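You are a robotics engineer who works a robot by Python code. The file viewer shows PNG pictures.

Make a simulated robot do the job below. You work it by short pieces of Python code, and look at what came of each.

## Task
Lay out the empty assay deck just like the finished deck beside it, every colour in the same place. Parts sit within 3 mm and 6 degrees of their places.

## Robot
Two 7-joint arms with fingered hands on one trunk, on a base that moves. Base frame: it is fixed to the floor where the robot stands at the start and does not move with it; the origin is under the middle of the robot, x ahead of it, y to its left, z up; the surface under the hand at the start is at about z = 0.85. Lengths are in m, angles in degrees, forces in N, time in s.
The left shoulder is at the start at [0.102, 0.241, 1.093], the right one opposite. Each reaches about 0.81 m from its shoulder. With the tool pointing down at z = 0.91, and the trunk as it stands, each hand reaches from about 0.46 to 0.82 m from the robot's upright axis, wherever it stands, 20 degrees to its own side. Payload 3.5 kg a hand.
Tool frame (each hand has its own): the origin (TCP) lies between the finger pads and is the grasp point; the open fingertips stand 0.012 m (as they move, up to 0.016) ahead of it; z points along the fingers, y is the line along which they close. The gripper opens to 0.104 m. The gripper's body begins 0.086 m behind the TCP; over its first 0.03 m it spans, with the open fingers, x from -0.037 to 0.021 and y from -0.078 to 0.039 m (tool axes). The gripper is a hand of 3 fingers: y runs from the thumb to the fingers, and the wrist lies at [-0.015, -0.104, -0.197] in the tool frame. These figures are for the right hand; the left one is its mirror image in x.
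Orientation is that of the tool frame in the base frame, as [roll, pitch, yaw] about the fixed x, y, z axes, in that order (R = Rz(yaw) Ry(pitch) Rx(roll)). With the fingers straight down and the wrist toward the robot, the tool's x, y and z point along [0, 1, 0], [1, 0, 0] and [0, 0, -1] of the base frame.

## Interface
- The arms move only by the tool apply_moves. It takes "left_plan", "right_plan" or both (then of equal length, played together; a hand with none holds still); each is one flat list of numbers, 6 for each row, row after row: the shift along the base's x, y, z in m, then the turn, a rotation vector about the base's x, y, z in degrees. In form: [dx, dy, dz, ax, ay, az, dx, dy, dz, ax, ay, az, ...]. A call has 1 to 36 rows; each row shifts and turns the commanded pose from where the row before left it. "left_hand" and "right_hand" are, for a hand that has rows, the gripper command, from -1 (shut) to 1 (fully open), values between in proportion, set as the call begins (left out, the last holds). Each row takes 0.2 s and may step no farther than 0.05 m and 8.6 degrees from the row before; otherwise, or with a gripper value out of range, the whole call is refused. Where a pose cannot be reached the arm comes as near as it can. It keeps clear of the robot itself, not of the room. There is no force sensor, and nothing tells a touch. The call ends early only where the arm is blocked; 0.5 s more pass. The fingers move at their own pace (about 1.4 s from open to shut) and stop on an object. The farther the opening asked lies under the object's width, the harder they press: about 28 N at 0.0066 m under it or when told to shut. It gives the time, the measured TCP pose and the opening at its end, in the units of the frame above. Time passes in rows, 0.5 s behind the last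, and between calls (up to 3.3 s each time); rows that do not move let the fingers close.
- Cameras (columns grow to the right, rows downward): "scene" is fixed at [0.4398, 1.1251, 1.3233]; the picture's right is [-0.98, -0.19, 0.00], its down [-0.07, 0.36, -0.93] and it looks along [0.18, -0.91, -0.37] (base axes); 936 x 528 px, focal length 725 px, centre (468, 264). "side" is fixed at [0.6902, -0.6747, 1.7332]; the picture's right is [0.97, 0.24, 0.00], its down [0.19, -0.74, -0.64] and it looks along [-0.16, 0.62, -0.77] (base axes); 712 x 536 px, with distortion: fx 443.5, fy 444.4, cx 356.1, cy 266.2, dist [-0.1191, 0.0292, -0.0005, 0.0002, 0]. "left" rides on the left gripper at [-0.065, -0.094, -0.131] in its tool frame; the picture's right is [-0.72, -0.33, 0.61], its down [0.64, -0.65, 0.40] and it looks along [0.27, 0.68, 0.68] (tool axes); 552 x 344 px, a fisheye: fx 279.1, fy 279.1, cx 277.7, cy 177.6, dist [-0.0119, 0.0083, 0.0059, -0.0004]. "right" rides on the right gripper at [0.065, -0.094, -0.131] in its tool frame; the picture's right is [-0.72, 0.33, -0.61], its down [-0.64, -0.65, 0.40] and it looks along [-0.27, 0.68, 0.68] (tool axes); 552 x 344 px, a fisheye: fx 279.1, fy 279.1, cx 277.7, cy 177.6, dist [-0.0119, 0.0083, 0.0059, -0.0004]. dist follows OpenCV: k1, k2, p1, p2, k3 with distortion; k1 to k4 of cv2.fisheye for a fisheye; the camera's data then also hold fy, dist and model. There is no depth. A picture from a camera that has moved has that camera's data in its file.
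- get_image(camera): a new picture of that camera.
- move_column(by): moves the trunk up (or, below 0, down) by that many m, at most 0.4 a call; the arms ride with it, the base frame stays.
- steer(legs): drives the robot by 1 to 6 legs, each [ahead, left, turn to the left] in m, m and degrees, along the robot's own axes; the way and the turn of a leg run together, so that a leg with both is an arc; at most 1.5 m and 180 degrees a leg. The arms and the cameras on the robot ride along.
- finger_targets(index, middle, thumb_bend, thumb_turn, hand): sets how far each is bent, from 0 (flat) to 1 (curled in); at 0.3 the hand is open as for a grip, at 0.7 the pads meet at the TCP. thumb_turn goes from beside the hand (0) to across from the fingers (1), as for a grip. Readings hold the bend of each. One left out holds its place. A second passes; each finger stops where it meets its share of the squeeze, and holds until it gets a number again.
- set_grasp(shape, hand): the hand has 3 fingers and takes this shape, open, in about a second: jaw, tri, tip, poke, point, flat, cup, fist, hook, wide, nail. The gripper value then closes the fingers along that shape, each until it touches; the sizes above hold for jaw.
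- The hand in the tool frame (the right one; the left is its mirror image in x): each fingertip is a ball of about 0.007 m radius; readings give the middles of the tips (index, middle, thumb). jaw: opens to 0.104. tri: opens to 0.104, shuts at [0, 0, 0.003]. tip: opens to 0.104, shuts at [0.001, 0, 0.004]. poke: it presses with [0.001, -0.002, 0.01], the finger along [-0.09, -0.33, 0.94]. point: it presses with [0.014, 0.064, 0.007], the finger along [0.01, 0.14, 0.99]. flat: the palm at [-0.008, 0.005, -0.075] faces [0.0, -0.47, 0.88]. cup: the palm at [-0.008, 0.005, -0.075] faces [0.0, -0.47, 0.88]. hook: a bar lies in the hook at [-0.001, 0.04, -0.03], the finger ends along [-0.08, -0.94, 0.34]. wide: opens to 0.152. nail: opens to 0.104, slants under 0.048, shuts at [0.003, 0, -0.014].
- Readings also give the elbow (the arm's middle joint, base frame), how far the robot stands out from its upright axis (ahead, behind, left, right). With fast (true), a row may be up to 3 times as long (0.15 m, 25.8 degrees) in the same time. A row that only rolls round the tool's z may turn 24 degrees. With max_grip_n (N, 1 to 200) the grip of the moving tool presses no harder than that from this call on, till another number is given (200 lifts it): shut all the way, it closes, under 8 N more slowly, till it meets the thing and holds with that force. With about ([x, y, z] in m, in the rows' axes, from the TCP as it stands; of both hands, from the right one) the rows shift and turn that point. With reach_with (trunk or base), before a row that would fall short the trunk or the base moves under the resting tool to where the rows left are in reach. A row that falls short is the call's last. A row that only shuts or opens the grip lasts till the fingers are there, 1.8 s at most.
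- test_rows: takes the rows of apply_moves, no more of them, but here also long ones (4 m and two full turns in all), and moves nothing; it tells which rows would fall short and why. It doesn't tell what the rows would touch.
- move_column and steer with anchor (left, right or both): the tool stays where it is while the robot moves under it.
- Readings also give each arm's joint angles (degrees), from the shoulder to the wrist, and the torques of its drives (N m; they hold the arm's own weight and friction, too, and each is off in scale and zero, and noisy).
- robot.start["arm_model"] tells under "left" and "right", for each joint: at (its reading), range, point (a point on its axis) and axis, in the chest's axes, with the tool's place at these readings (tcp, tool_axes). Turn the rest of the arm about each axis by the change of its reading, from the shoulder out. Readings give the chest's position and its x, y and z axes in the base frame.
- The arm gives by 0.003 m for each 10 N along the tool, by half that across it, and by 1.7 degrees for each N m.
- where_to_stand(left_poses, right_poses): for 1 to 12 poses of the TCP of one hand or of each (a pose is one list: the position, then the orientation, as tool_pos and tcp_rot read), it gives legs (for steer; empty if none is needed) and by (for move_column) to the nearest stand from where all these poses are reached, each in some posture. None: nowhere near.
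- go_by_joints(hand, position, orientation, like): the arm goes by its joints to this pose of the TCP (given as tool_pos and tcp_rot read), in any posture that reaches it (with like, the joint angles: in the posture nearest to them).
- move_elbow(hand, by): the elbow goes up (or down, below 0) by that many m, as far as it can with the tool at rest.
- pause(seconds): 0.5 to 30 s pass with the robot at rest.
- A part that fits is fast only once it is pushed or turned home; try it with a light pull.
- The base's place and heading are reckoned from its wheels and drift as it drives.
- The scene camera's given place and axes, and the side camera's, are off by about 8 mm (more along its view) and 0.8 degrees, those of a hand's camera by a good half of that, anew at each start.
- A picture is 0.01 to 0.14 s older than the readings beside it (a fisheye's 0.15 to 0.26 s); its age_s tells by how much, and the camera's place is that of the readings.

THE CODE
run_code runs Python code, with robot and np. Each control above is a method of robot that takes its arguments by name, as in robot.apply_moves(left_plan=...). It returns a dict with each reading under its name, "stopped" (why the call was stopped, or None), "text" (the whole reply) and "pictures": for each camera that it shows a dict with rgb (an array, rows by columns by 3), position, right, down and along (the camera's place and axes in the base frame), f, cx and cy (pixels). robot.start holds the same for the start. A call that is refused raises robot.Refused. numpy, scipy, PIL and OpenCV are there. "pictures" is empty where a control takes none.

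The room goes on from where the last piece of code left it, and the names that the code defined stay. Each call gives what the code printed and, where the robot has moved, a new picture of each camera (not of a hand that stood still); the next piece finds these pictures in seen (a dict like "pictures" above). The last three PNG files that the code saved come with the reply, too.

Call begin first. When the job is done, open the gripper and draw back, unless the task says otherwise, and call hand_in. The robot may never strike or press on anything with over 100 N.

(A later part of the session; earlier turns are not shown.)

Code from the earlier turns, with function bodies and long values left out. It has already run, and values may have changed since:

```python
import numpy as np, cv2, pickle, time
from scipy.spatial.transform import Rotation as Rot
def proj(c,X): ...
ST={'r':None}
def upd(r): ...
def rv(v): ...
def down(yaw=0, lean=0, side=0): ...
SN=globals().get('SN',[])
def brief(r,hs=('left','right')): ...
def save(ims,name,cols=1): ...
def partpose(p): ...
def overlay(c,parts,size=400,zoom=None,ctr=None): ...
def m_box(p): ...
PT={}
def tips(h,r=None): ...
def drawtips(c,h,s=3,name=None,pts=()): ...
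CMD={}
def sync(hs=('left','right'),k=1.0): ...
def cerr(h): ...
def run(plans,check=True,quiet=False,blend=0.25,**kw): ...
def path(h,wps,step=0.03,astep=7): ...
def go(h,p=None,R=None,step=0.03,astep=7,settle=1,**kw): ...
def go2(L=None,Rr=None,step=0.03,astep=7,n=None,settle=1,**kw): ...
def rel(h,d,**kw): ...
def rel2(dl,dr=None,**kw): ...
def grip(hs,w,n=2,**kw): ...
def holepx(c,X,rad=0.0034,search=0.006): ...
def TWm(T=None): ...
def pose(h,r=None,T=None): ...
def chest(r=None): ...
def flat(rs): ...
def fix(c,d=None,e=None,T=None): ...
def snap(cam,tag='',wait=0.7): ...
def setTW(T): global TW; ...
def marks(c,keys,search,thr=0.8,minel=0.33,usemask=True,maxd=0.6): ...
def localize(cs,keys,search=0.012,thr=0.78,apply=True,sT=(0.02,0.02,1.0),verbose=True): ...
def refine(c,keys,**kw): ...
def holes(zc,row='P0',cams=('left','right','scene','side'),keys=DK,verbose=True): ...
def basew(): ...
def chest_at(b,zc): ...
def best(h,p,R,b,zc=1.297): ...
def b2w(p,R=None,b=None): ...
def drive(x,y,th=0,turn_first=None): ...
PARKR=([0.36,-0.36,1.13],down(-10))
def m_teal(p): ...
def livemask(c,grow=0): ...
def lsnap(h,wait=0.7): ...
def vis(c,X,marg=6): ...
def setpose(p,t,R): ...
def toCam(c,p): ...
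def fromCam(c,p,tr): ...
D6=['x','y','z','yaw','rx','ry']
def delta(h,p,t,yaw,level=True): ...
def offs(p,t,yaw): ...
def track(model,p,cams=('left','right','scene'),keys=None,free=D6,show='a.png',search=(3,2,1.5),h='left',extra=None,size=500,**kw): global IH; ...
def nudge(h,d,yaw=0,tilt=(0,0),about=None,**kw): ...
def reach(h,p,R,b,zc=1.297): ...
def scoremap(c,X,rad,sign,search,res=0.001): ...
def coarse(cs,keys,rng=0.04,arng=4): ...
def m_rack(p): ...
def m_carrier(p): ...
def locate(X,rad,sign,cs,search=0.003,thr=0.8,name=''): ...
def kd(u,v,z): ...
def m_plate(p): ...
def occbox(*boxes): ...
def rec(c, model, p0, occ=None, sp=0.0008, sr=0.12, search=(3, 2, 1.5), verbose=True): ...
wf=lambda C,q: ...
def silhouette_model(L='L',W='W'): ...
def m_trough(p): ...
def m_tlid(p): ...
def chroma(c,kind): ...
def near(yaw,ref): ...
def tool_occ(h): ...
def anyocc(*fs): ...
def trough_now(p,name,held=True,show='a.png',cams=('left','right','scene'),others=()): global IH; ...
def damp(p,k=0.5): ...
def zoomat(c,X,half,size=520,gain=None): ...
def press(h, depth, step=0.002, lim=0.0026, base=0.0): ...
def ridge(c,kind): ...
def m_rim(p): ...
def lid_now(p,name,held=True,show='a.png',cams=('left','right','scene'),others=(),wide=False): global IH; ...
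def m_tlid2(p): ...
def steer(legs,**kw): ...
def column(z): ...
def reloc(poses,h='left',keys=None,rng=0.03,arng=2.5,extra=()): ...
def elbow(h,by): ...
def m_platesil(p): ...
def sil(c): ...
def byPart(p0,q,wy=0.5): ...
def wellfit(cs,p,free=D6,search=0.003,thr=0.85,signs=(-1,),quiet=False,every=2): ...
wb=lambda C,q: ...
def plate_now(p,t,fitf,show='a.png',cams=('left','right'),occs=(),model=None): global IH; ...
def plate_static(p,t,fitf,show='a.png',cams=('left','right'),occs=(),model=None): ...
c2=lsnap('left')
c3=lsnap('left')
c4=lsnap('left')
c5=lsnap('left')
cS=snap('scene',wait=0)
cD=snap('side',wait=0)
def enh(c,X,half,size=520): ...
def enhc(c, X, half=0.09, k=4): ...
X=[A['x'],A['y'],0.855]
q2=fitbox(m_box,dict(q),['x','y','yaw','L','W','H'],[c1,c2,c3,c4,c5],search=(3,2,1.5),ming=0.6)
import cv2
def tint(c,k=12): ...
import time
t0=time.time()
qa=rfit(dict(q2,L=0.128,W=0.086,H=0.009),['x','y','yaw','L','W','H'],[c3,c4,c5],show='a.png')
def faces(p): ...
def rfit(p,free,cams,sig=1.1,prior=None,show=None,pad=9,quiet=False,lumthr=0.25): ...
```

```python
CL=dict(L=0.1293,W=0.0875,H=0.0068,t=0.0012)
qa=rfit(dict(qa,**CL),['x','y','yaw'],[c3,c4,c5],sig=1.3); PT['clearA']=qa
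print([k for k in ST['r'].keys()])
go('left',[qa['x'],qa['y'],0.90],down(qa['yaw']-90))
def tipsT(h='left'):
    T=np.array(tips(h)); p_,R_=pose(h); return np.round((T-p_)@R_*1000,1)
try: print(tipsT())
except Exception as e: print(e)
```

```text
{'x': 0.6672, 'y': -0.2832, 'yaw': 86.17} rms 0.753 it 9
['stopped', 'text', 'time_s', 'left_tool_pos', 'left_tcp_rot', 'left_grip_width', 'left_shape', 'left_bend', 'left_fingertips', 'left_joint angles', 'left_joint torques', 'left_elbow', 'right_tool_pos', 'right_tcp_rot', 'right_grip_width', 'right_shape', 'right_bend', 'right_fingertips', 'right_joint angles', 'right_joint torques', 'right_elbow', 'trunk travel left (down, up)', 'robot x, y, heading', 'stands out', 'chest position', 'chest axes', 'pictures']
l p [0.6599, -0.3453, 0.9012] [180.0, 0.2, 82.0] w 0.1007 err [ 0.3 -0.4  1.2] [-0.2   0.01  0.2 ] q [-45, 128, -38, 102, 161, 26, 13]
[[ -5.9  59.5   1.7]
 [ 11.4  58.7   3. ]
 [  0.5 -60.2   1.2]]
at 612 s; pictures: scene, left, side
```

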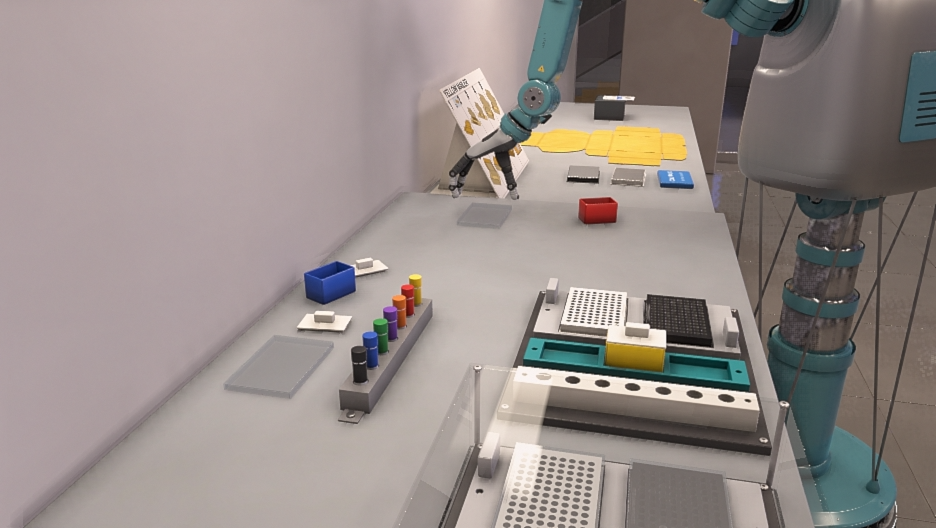

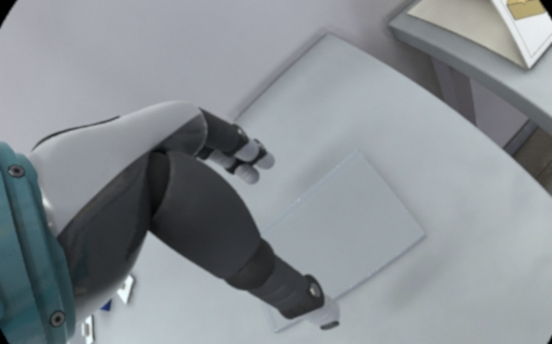

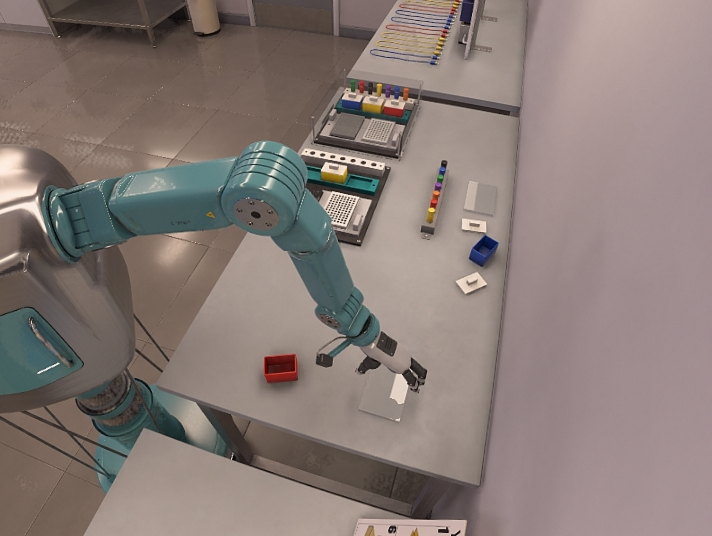

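```python
for w in (0.084,0.09,0.098):
    grip('left',w,n=4,quiet=True); print(w,ST['r']['left_grip_width'],np.round(np.array(ST['r']['left_fingertips'])*1000,1).tolist())
# in-hand tips at the time of the plate grips
for c in SN:
    c_=c.get('raw',c); s=c_.get('st')
    if s and c_['cam']=='left' and 0.074<s['left_grip_width']<0.086: print(c_['id'],s['left_grip_width'],np.round(np.array(s['left_fingertips'])*1000,1).tolist(),s['left_tool_pos'])
```

```text
0.084 0.0824 [[-5.9, 48.7, 3.8], [11.3, 49.0, 3.4], [0.3, -48.6, 2.8]]
0.09 0.0895 [[-5.9, 51.8, 4.2], [10.9, 53.1, 4.5], [-0.5, -53.3, 2.7]]
0.098 0.0968 [[-6.4, 54.9, 3.6], [10.8, 55.9, 4.6], [0.0, -56.9, 1.7]]
90 0.077 [[-6.3, 45.2, 4.1], [11.0, 43.7, 3.1], [0.3, -45.2, 3.5]] [0.529, -0.3056, 0.9887]
91 0.077 [[-6.3, 45.2, 4.1], [11.0, 43.7, 3.1], [0.3, -45.2, 3.5]] [0.4341, -0.357, 0.9498]
156 0.0767 [[-6.2, 45.0, 4.6], [11.2, 47.5, 3.0], [-0.2, -43.9, 3.2]] [0.3861, -0.2636, 0.8637]
157 0.0767 [[-6.2, 45.0, 4.6], [11.2, 47.5, 3.0], [-0.2, -43.9, 3.2]] [0.3852, -0.2638, 0.8791]
158 0.0773 [[-6.2, 45.0, 4.6], [10.5, 47.6, 4.3], [-0.3, -43.6, 3.0]] [0.4399, 0.1637, 0.9555]
227 0.0791 [[-4.4, 44.6, 5.5], [11.2, 45.8, 4.1], [0.0, -44.3, 4.0]] [0.7241, -0.1603, 0.865]
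228 0.0767 [[-4.4, 44.6, 5.5], [11.2, 45.8, 4.1], [1.0, -44.2, 3.4]] [0.7265, -0.1591, 0.8716]
229 0.0768 [[-4.4, 44.6, 5.5], [11.2, 45.8, 4.1], [0.1, -44.4, 2.6]] [0.6076, -0.1507, 0.8721]
232 0.0758 [[-6.2, 45.5, 3.5], [11.0, 44.7, 4.0], [0.3, -45.2, 3.4]] [0.6376, -0.157, 0.865]
233 0.0765 [[-5.6, 43.8, 4.1], [11.0, 44.7, 4.0], [0.5, -46.3, 2.9]] [0.6373, -0.1567, 0.8793]
234 0.0767 [[-5.6, 43.8, 4.1], [11.0, 44.7, 4.0], [0.5, -46.3, 2.9]] [0.3802, 0.3493, 1.0398]
236 0.0769 [[-5.6, 43.8, 4.1], [10.6, 44.7, 5.0], [0.8, -46.0, 3.3]] [0.3401, 0.1668, 0.8961]
238 0.0767 [[-5.6, 43.8, 4.1], [11.0, 45.1, 3.5], [0.4, -46.4, 3.0]] [0.3404, 0.1664, 0.8914]
240 0.0762 [[-5.6, 43.8, 4.1], [11.0, 45.1, 3.5], [-0.3, -46.1, 2.4]] [0.3386, 0.1667, 0.8869]
at 616 s; pictures: scene, left, side
```

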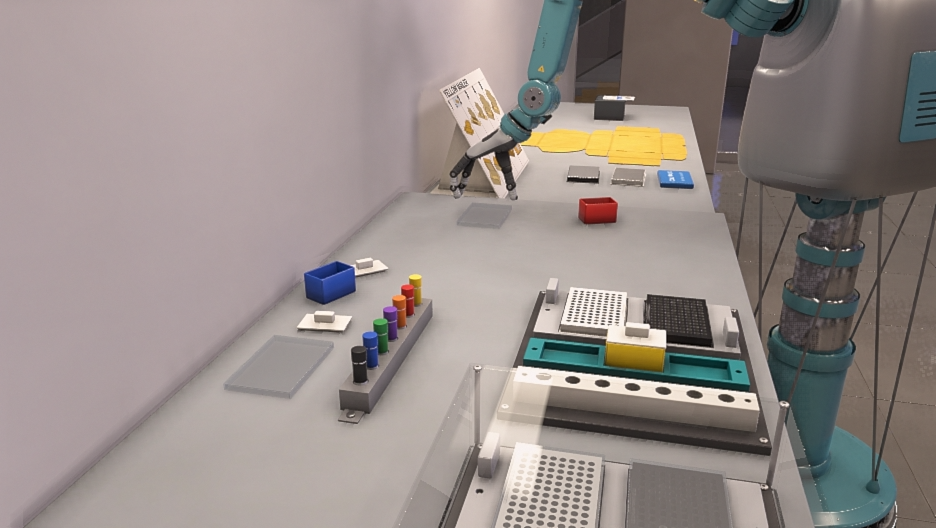

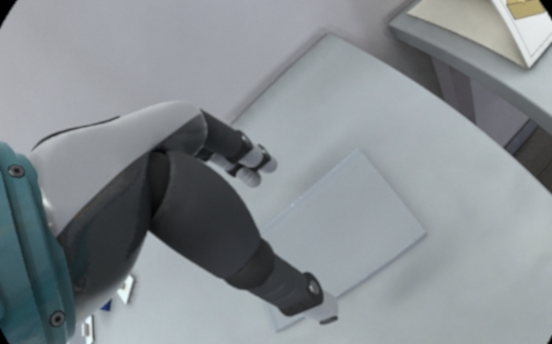

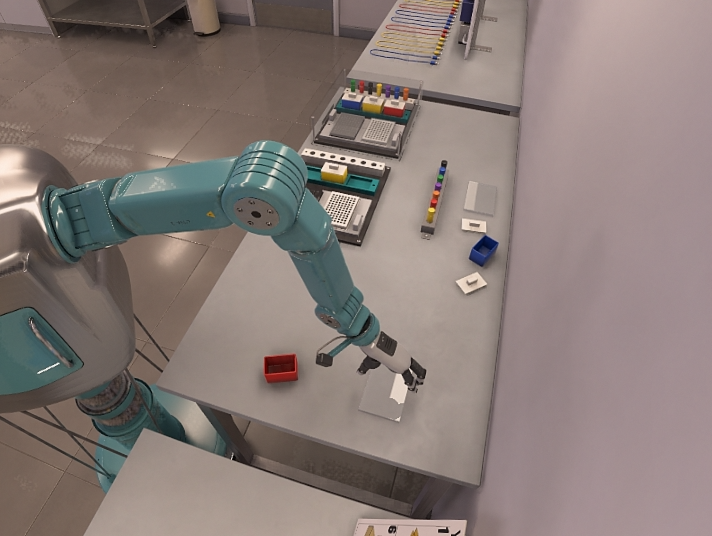

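```python
Rg=down(qa['yaw']-90,0.5); pg=np.array([qa['x'],qa['y'],0.0])-0.0015*Rg[:,0]; 
go('left',[pg[0],pg[1],0.872],Rg,step=0.01)
c=lsnap('left'); q=rfit(qa,['x','y','yaw'],[c],sig=1.3,show='a.png')
print('tips in lid frame',np.round((tips('left')-partpose(q)[0])@partpose(q)[1]*1000,1))
print(pose('left')[0]-CMD['left'][0])
```

```text
l p [0.6608, -0.3462, 0.8715] [179.4, -0.1, 81.9] w 0.0968 err [ 1.4  0.2 -0.5] [ 0.09 -0.11  0.1 ] q [-53, 126, -32, 99, 163, 29, 11]
{'x': 0.6672, 'y': -0.2839, 'yaw': 85.98} rms 0.764 it 13
tips in lid frame [[ -6.8 -56.4  18.9]
 [ 10.4 -57.3  17.9]
 [ -0.8  55.5  19.6]]
[ 0.0011 -0.      0.    ]
at 618 s; pictures: scene, left, side, a.png
```

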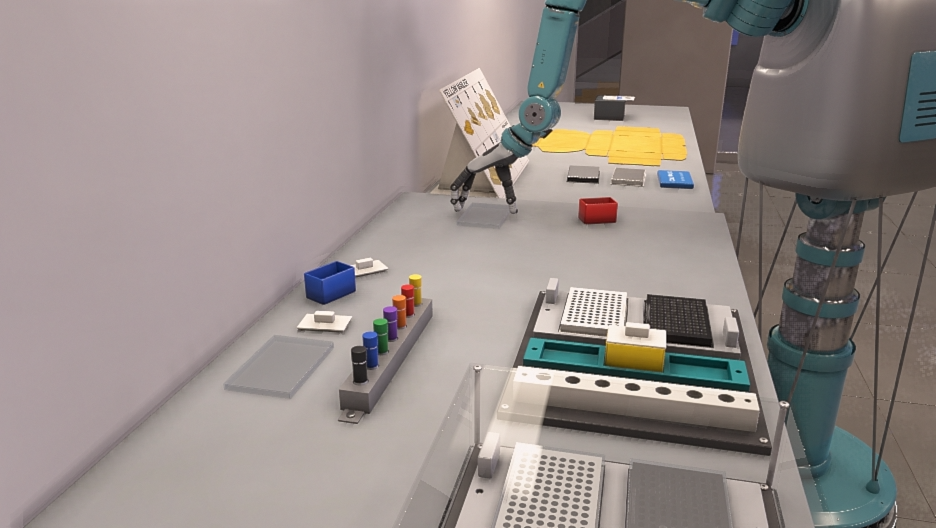

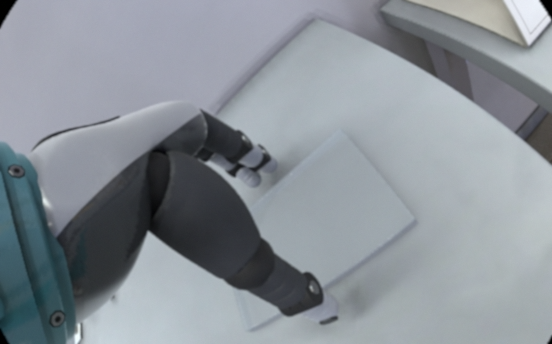

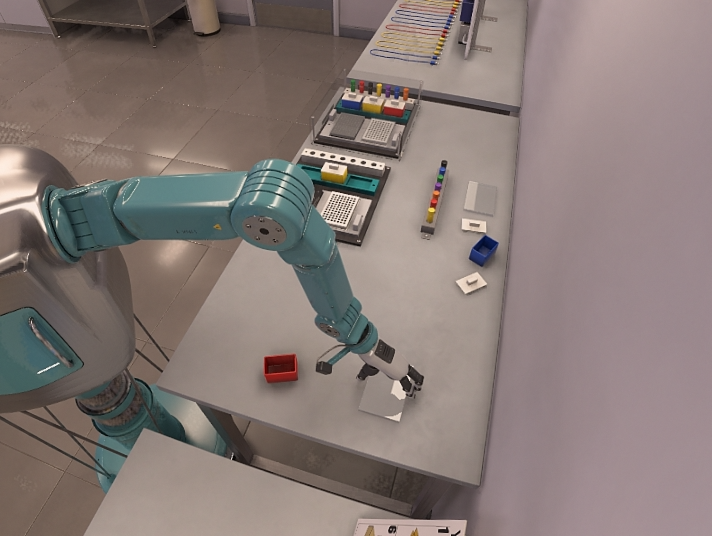

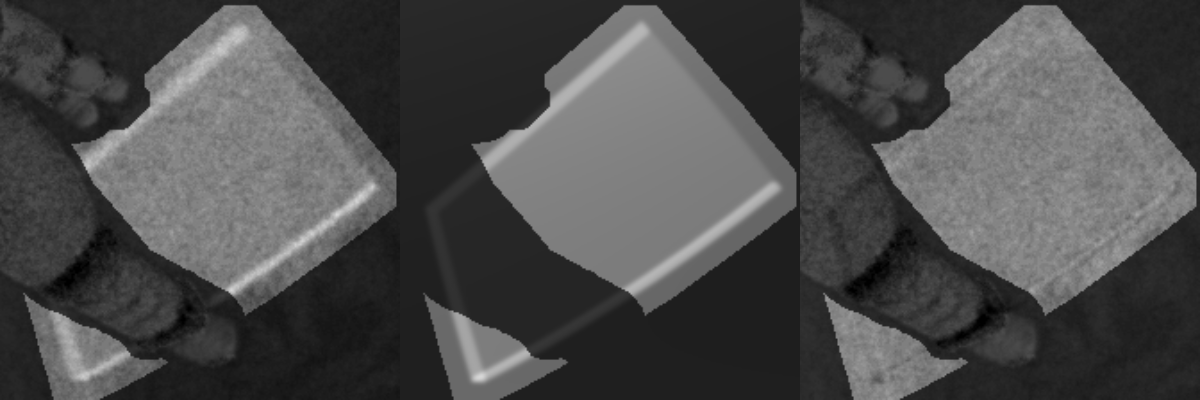

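```python
nudge('left',[-0.0005,0,-0.008],step=0.004)
for i in range(5):
    run({'left':[[0,0,-0.001,0,0,0]]},check=False,quiet=True,blend=0)
    e=(pose('left')[0]-CMD['left'][0])[2]
    print(np.round(CMD['left'][0][2],4),'lag %.1f'%(e*1000),np.round((tips('left')[:,2]-0.85)*1000,1),ST['r']['left_joint torques'])
    if e>0.0014: break
```

```text
l p [0.6584, -0.3449, 0.8638] [179.4, 0.0, 81.8] w 0.0968 err [-0.9  1.3 -0.1] [-0.03 -0.07 -0.02] q [-56, 126, -30, 97, 163, 29, 13]
0.8629 lag -0.9 [9.  8.  9.7] [6.5, 4.37, -1.06, -2.36, 0.08, 0.65, -0.09]
0.8619 lag 0.2 [9.1 8.1 9.8] [6.97, 4.69, -1.12, -2.16, 0.02, 0.56, -0.1]
0.8609 lag 0.3 [8.2 7.2 8.9] [6.17, 4.36, -0.95, -1.86, 0.1, 0.54, -0.1]
0.8599 lag 0.9 [7.8 6.8 8.5] [5.89, 3.95, -0.59, -2.19, 0.01, 0.21, -0.13]
0.8589 lag 1.8 [8.  7.1 8. ] [5.65, 4.51, -0.4, -2.06, -0.04, 0.2, -0.12]
at 621 s; pictures: scene, left, side
```

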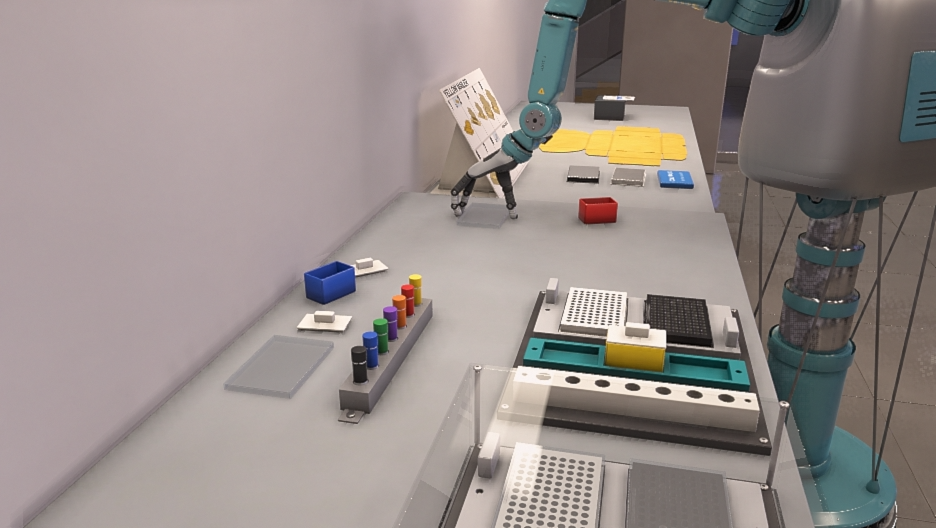

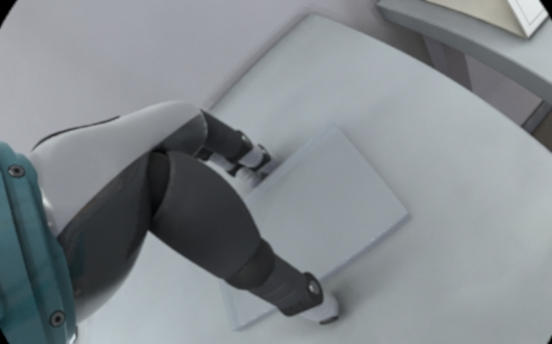

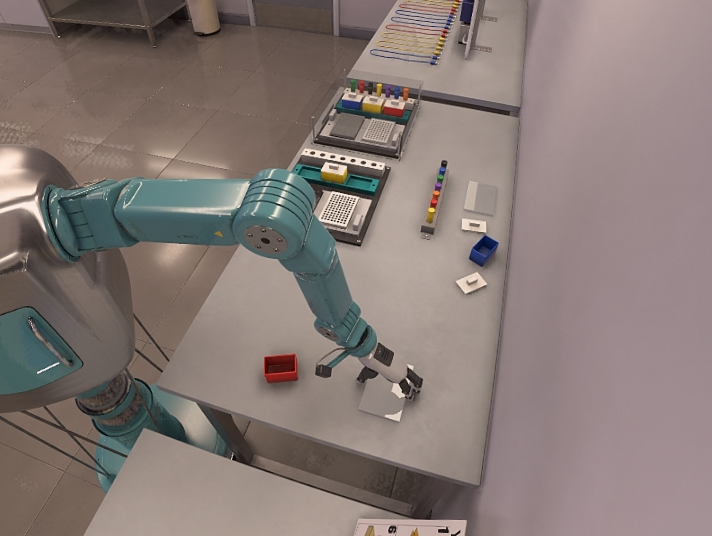

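```python
nudge('left',[0,0,0.0016])
grip('left',None,n=5,max_grip_n=10)
print(np.round(np.array(ST['r']['left_fingertips'])*1000,1).tolist(), np.round((tips('left')[:,2]-0.85)*1000,1))
c6=lsnap('left'); q=rfit(qa,['x','y','yaw'],[c6],sig=1.3); IH=toCam(c6,q)
nudge('left',[0,0,0.012],step=0.004)
c7=lsnap('left'); q7=rfit(fromCam(c7,q,IH),D6,[c7],sig=1.3,prior=dict(x=0.002,y=0.002,z=0.002,yaw=2,rx=2,ry=2),show='a.png'); print(fromCam(c7,q,IH))
cS=snap('scene',wait=0); save([zoomat(cS,partpose(q7)[0],0.1,size=700)],'b.png')
```

```text
l p [0.6581, -0.348, 0.8608] [179.1, -0.2, 82.0] w 0.0963 err [-1.  -1.8  0.3] [ 0.15 -0.39  0.18] q [-57, 126, -29, 97, 163, 30, 12]
l p [0.6579, -0.3471, 0.8623] [179.3, -0.1, 81.9] w 0.0894 err [-1.3 -1.   1.8] [ 0.06 -0.18  0.08] q [-57, 126, -29, 97, 163, 30, 12]
[[-5.9, 49.4, 5.1], [11.3, 49.0, 3.5], [0.2, -49.1, 2.6]] [7.8 9.4 9.1]
{'x': 0.6663, 'y': -0.2834, 'yaw': 86.11} rms 0.742 it 13
l p [0.6574, -0.3461, 0.8717] [179.6, 0.1, 81.8] w 0.0894 err [-1.8  0.  -0.8] [-0.12  0.13 -0.02] q [-54, 127, -32, 99, 163, 29, 13]
{'x': 0.6667, 'y': -0.2824, 'z': 0.8584, 'yaw': 86.32, 'rx': 0.66, 'ry': -2.65} rms 0.779 it 13
{'x': 0.6663426788095521, 'y': -0.2826592332880209, 'z': 0.8594155377678542, 'yaw': 86.09697050937505, 'L': 0.1293, 'W': 0.0875, 'H': 0.0068, '_n': 531, '_med': 0.36651830073477754, '_rms': 0.742006927049432, 't': 0.0012, 'rx': 0.3294406429089053, 'ry': 0.032912268438608554}
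at 626 s; pictures: scene, left, side, a.png, b.png
```

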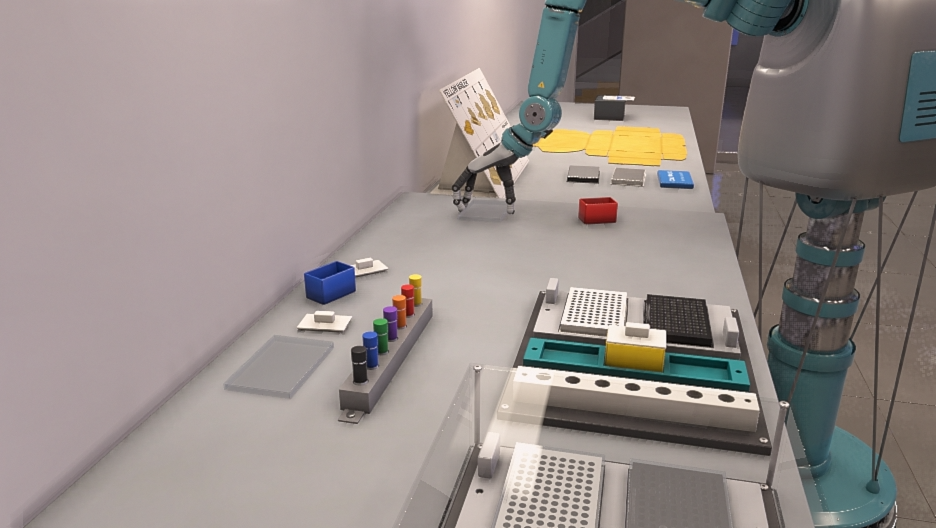

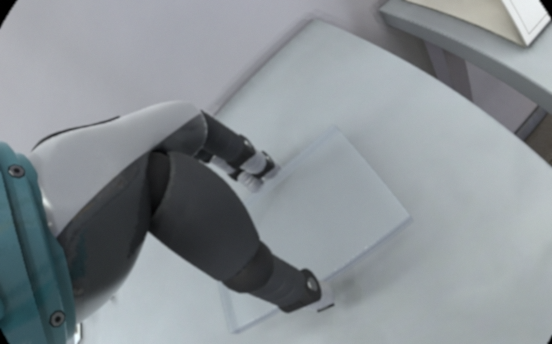

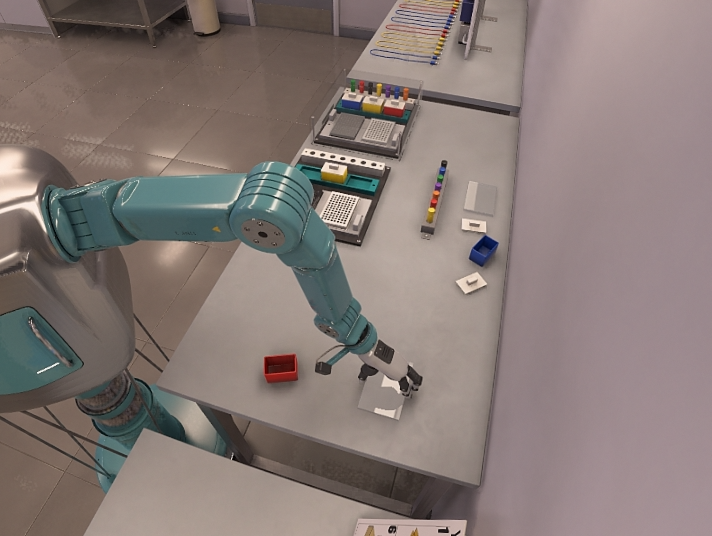

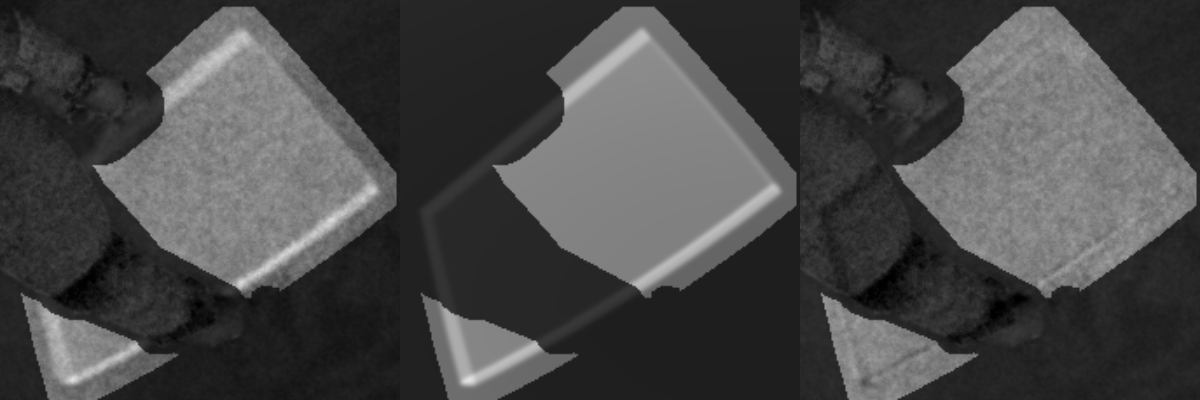

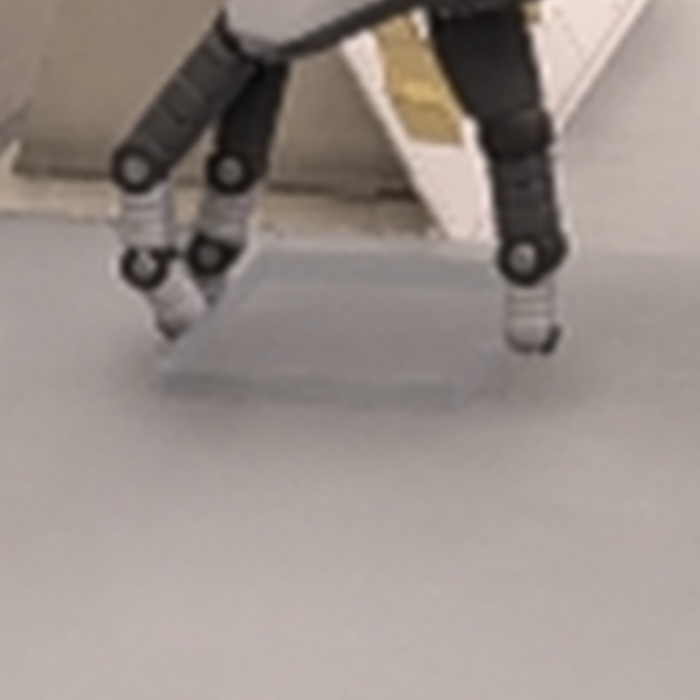

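```python
PRI=dict(x=0.002,y=0.002,z=0.002,yaw=2,rx=2,ry=2)
def inhand(c,q):
    t,R=partpose(q); s=c['st'] if 'st' in c else c['raw']['st']
    p_,R_=pose('left'); return np.round((t-p_)@R_*1000,1), np.round(np.degrees(Rot.from_matrix(R_.T@R@rv([180,0,0]).T).as_rotvec()),2)
from scipy.spatial.transform import Rotation as Rot
nudge('left',[0,0,0.005])
go('left',CMD['left'][0]+[-0.05,0.06,0],down(-12,0.5),step=0.015)
upd(robot.pause(seconds=3))
c8=lsnap('left'); q8=rfit(fromCam(c8,q,IH),D6,[c8],sig=1.3,prior=PRI,show='a.png'); print({k:round(v,4) for k,v in fromCam(c8,q,IH).items() if k in D6})
print(np.round(np.array(ST['r']['left_fingertips'])*1000,1).tolist())
cS=snap('scene',wait=0); cD=snap('side',wait=0); X=partpose(q8)[0]
q9=rfit(q8,D6,[c8,cS],sig=1.3,prior=PRI)
save([overlay(enhc(c,X,k=3),[(m_box,dict(q9,H=0.008))],size=600) for c in (cS,cD)],'b.png',2)
d=cv2.absdiff(c8['rgb'],c6['rgb']); save([np.dstack([enhc(c6,partpose(q)[0])['rgb'][...,1],enhc(c8,X)['rgb'][...,1],enhc(c8,X)['rgb'][...,1]]).repeat(2,0).repeat(2,1)],'c.png')
```

```text
l p [0.6579, -0.3451, 0.8783] [179.6, 0.1, 81.8] w 0.0894 err [-1.4  1.   0.8] [-0.12  0.13 -0.02] q [-52, 127, -33, 100, 162, 29, 13]
l p [0.6125, -0.2828, 0.8766] [179.6, 0.0, 73.5] w 0.0891 err [-1.4 -0.3 -0.9] [ 0.02  0.1  -0.12] q [-40, 119, -49, 106, 142, 38, 14]
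{'x': 0.6166, 'y': -0.2235, 'z': 0.865, 'yaw': 78.11, 'rx': 0.6, 'ry': -2.86} rms 0.760 it 13
{'x': 0.616, 'y': -0.2237, 'z': 0.8661, 'yaw': 77.9792, 'rx': 0.3239, 'ry': -0.0085}
[[-5.9, 49.8, 4.7], [11.3, 49.0, 3.5], [-0.1, -49.1, 3.5]]
{'x': 0.6157, 'y': -0.2236, 'z': 0.8661, 'yaw': 77.74, 'rx': 1.53, 'ry': -1.76} rms 0.779 it 13
at 632 s; pictures: scene, left, side, a.png, b.png, c.png
```

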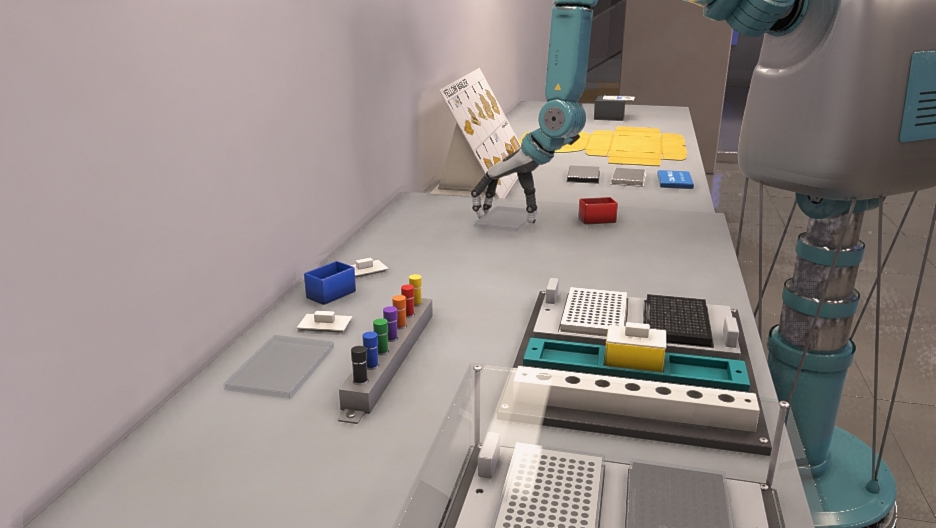

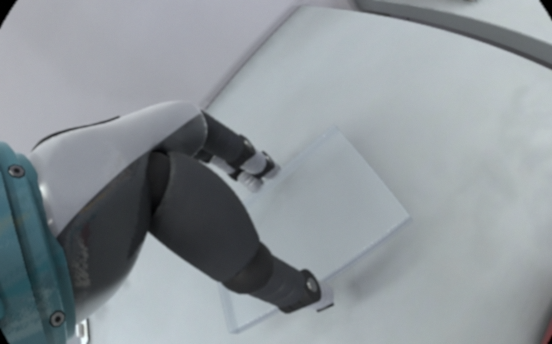

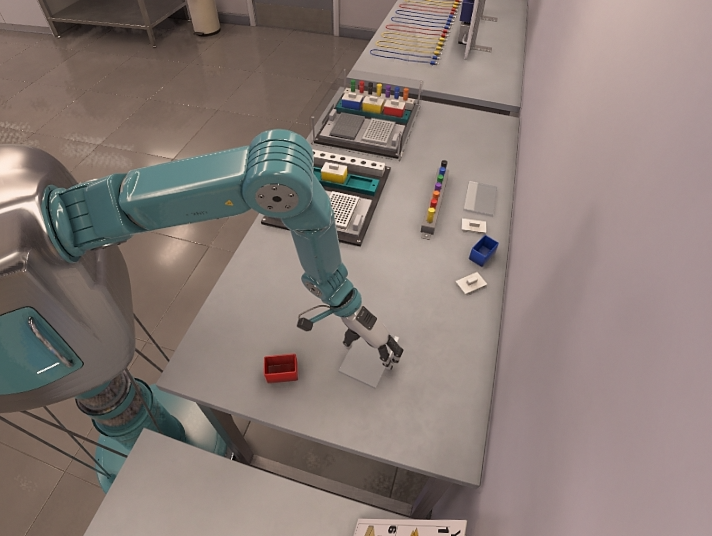

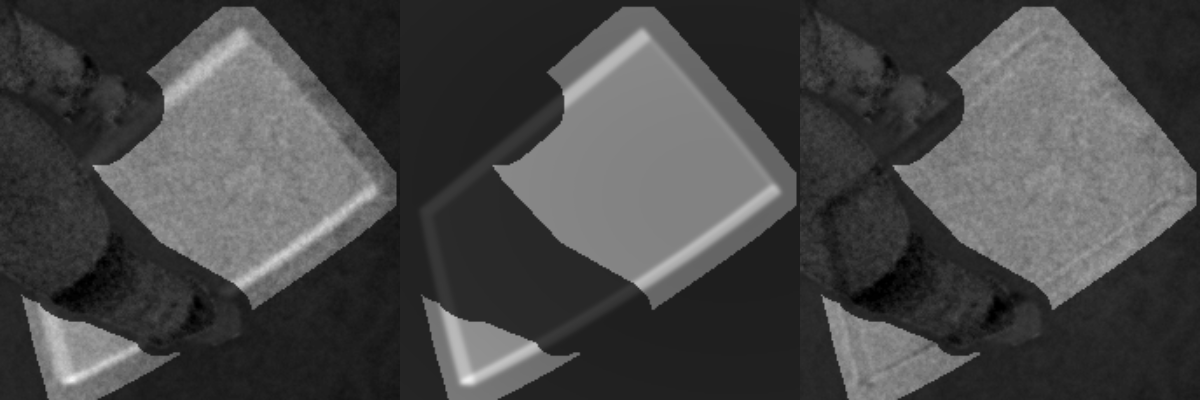

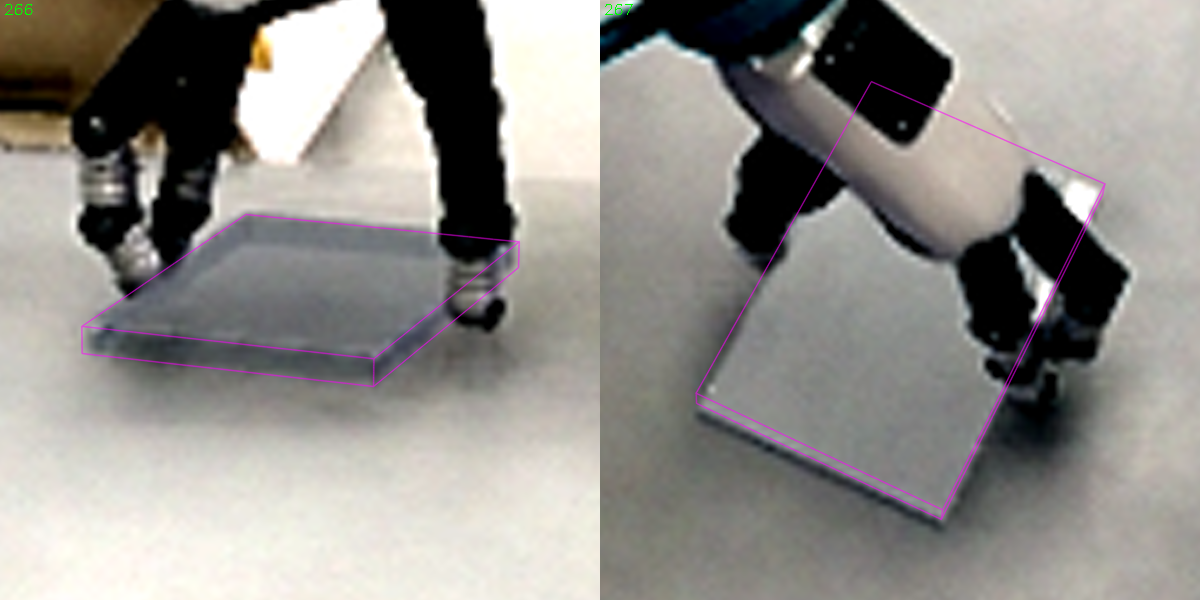

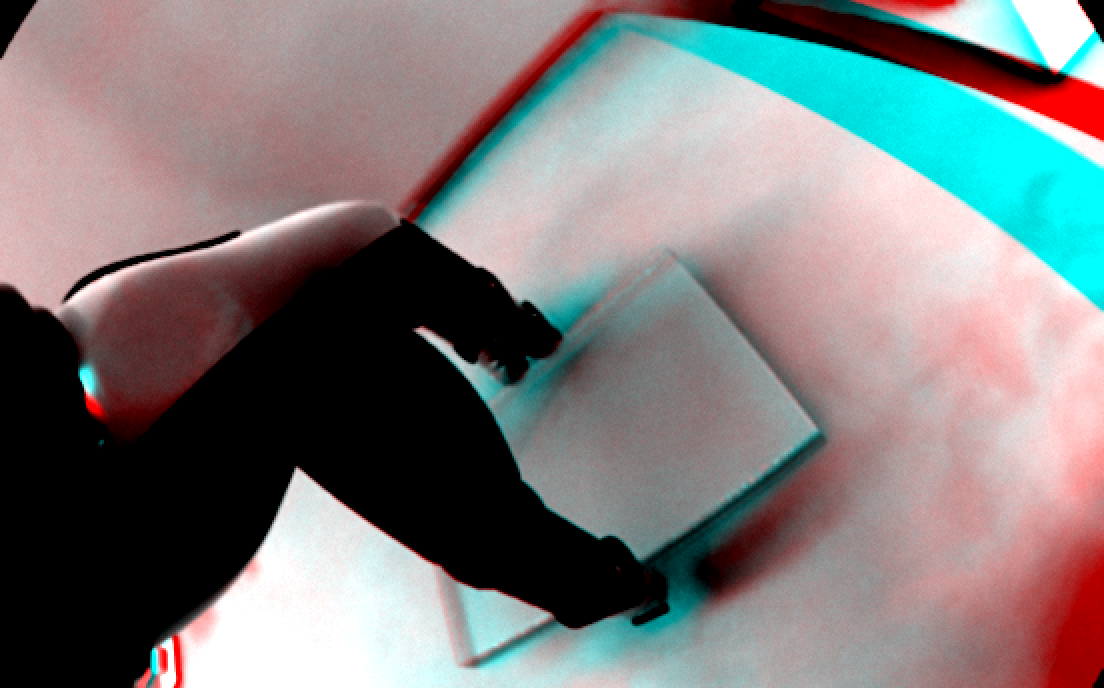

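```python
qt=rfit(q,D6,[c6],sig=1.3,prior=PRI)
IHA=IH; qA=q
def drive(x,y,th=0,turn_first=None,**kw):
    b=basew(); legs=[]; d=np.array([x-b[0],y-b[1],0]); dt=th-b[2]
    if abs(dt)<3:
        l=rv([0,0,-b[2]-dt/2])@d; legs=[[l[0],l[1],dt]]
    elif turn_first: l=rv([0,0,-th])@d; legs=[[0,0,dt],[l[0],l[1],0]]
    else: l=rv([0,0,-b[2]])@d; legs=[[l[0],l[1],0],[0,0,dt]]
    legs=[[float(v) for v in g] for g in legs if np.hypot(g[0],g[1])>0.002 or abs(g[2])>0.3]
    return steer(legs,**kw)
go('left',[0.56,-0.12,0.895],down(-12,0.5),step=0.015)
for b in [(-0.038,-0.395,-56),(-0.038,-0.395,-25),(-0.045,-0.395,0),(-0.045,-0.14,0)]:
    print(b,reach('left',CMD['left'][0],CMD['left'][1],b,1.27),best('left',CMD['left'][0],CMD['left'][1],b,1.27)[:1])
print(PARKR)
```

```text
{'x': 0.6666, 'y': -0.2833, 'z': 0.8498, 'yaw': 86.35, 'rx': -0.56, 'ry': -0.51} rms 0.742 it 13
l p [0.5647, -0.1744, 0.8956] [179.6, 0.0, 73.5] w 0.0887 err [-0.4 -0.5  0.6] [ 0.02  0.1  -0.12] q [-36, 116, -73, 108, 124, 54, 27]
(-0.038, -0.395, -56) 0.39 [(36, [-29, 15, 76, 108, 48, -71, -15])]
(-0.038, -0.395, -25) 0.409 [(42, [42, 87, -69, 102, 42, -31, 59])]
(-0.045, -0.395, 0) 0.493 [(66, [62, 43, -71, 76, 53, -46, 26])]
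(-0.045, -0.14, 0) 0.521 [(32, [65, 9, -74, 65, 32, -59, 49])]
([0.36, -0.36, 1.13], array([[ 0.1736,  0.9848,  0.    ],
       [ 0.9848, -0.1736,  0.    ],
       [ 0.    ,  0.    , -1.    ]]))
at 634 s; pictures: scene, left, side
```

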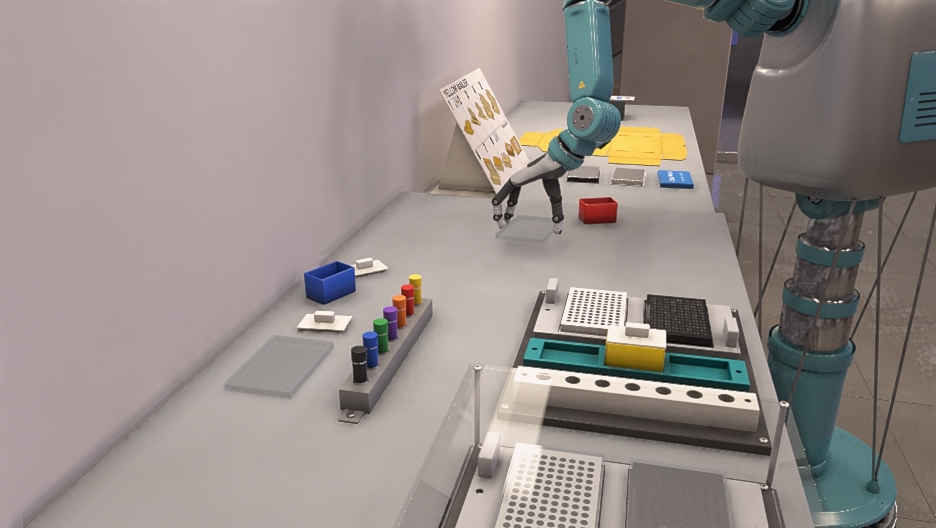

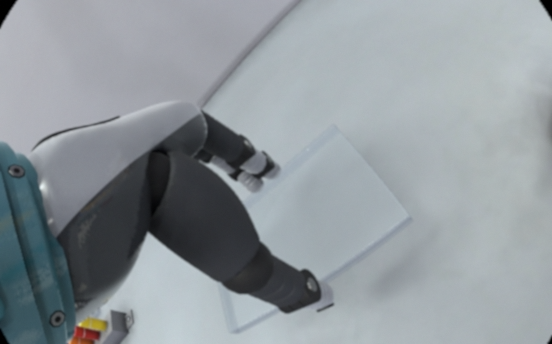

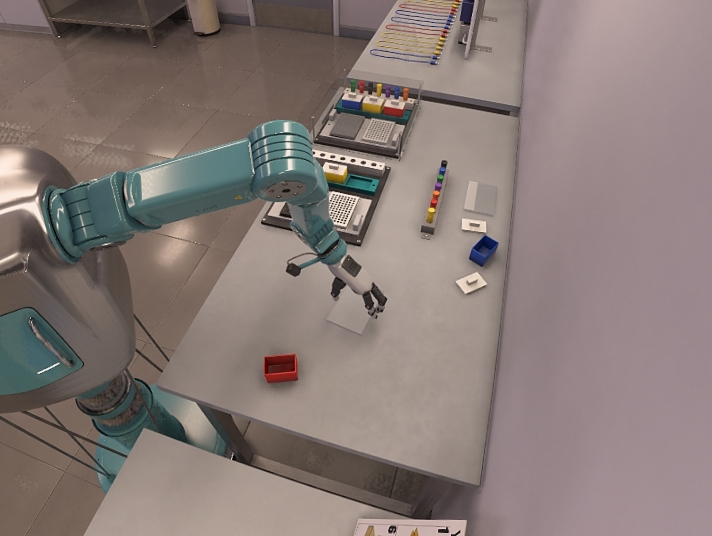

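```python
r=drive(-0.045,-0.14,0,turn_first=True,anchor='left'); brief(ST['r'])
print(pose('left')[0], ST['r']['chest position'])
```

```text
base [ -0.035  -0.397 -13.064]
t=641 | l p=[0.5567, -0.1555, 0.8945] e=[179.6, -0.1, 75.4] w=0.0882 q=[-61, 147, -3, 94, 151, 18, -2] | r p=[0.1962, -0.8472, 1.1305] e=[179.9, 0.0, 63.3] w=0.0395 q=[94, 94, -74, 142, -110, 80, -120]
[ 0.5565 -0.115   0.8945] [-0.0216, -0.4117, 1.2704]
at 641 s; pictures: scene, right, left, side
```

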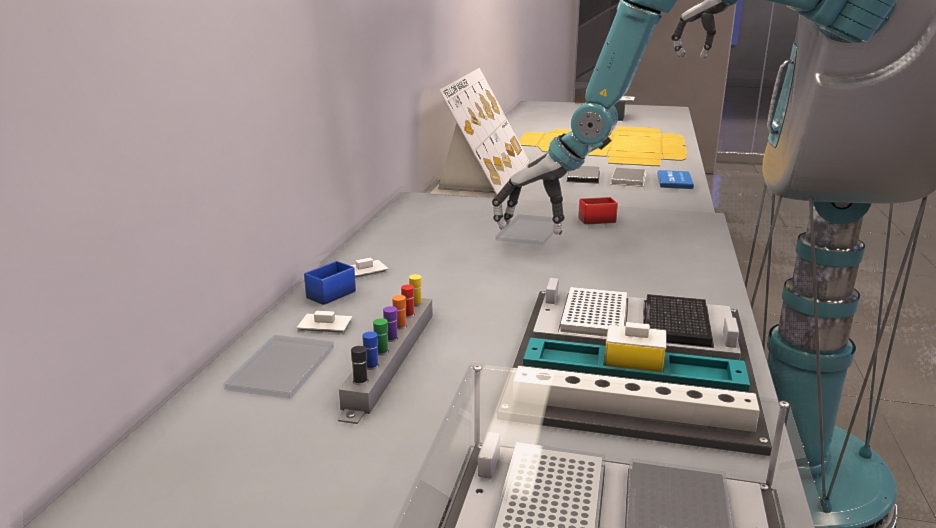

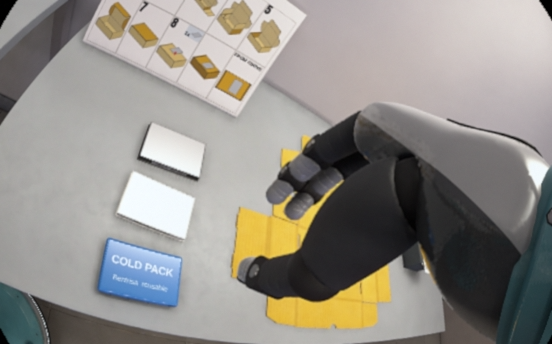

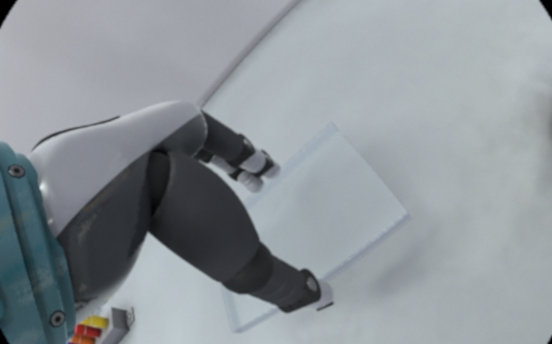

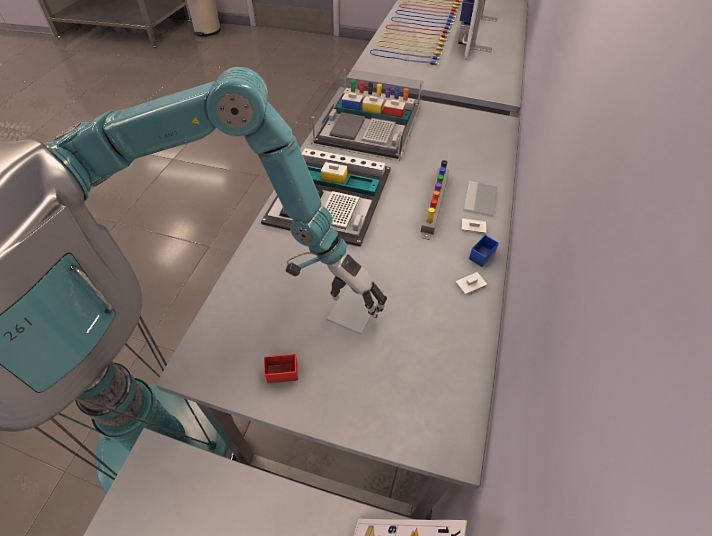

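```python
c9=lsnap('left'); qe=fromCam(c9,qA,IHA); print({k:round(v,4) for k,v in qe.items() if k in D6})
q9=rfit(qe,D6,[c9],sig=1.3,prior=dict(PRI,rx=4,ry=4,z=0.004),show='a.png')
print(np.round(np.array(ST['r']['left_fingertips'])*1000,1).tolist(), ST['r']['left_bend'])
print(ST['r']['left_elbow'])
cS=snap('scene',wait=0); X=partpose(q9)[0]
save([overlay(enhc(c,X,k=3),[(m_box,dict(q9,H=0.008))],size=600) for c in (cS,c9)],'b.png',2)
```

```text
{'x': 0.5569, 'y': -0.1138, 'z': 0.8836, 'yaw': 78.63, 'rx': 0.4465, 'ry': -0.0071}
{'x': 0.5583, 'y': -0.1134, 'z': 0.8817, 'yaw': 78.9, 'rx': 1.29, 'ry': -1.42} rms 0.732 it 13
[[-5.7, 49.4, 5.0], [11.3, 49.0, 3.5], [0.8, -49.3, 3.6]] [0.35, 0.38, 0.37, 0.99]
[0.3445, -0.0971, 1.3457]
at 642 s; pictures: scene, side, a.png, b.png
```

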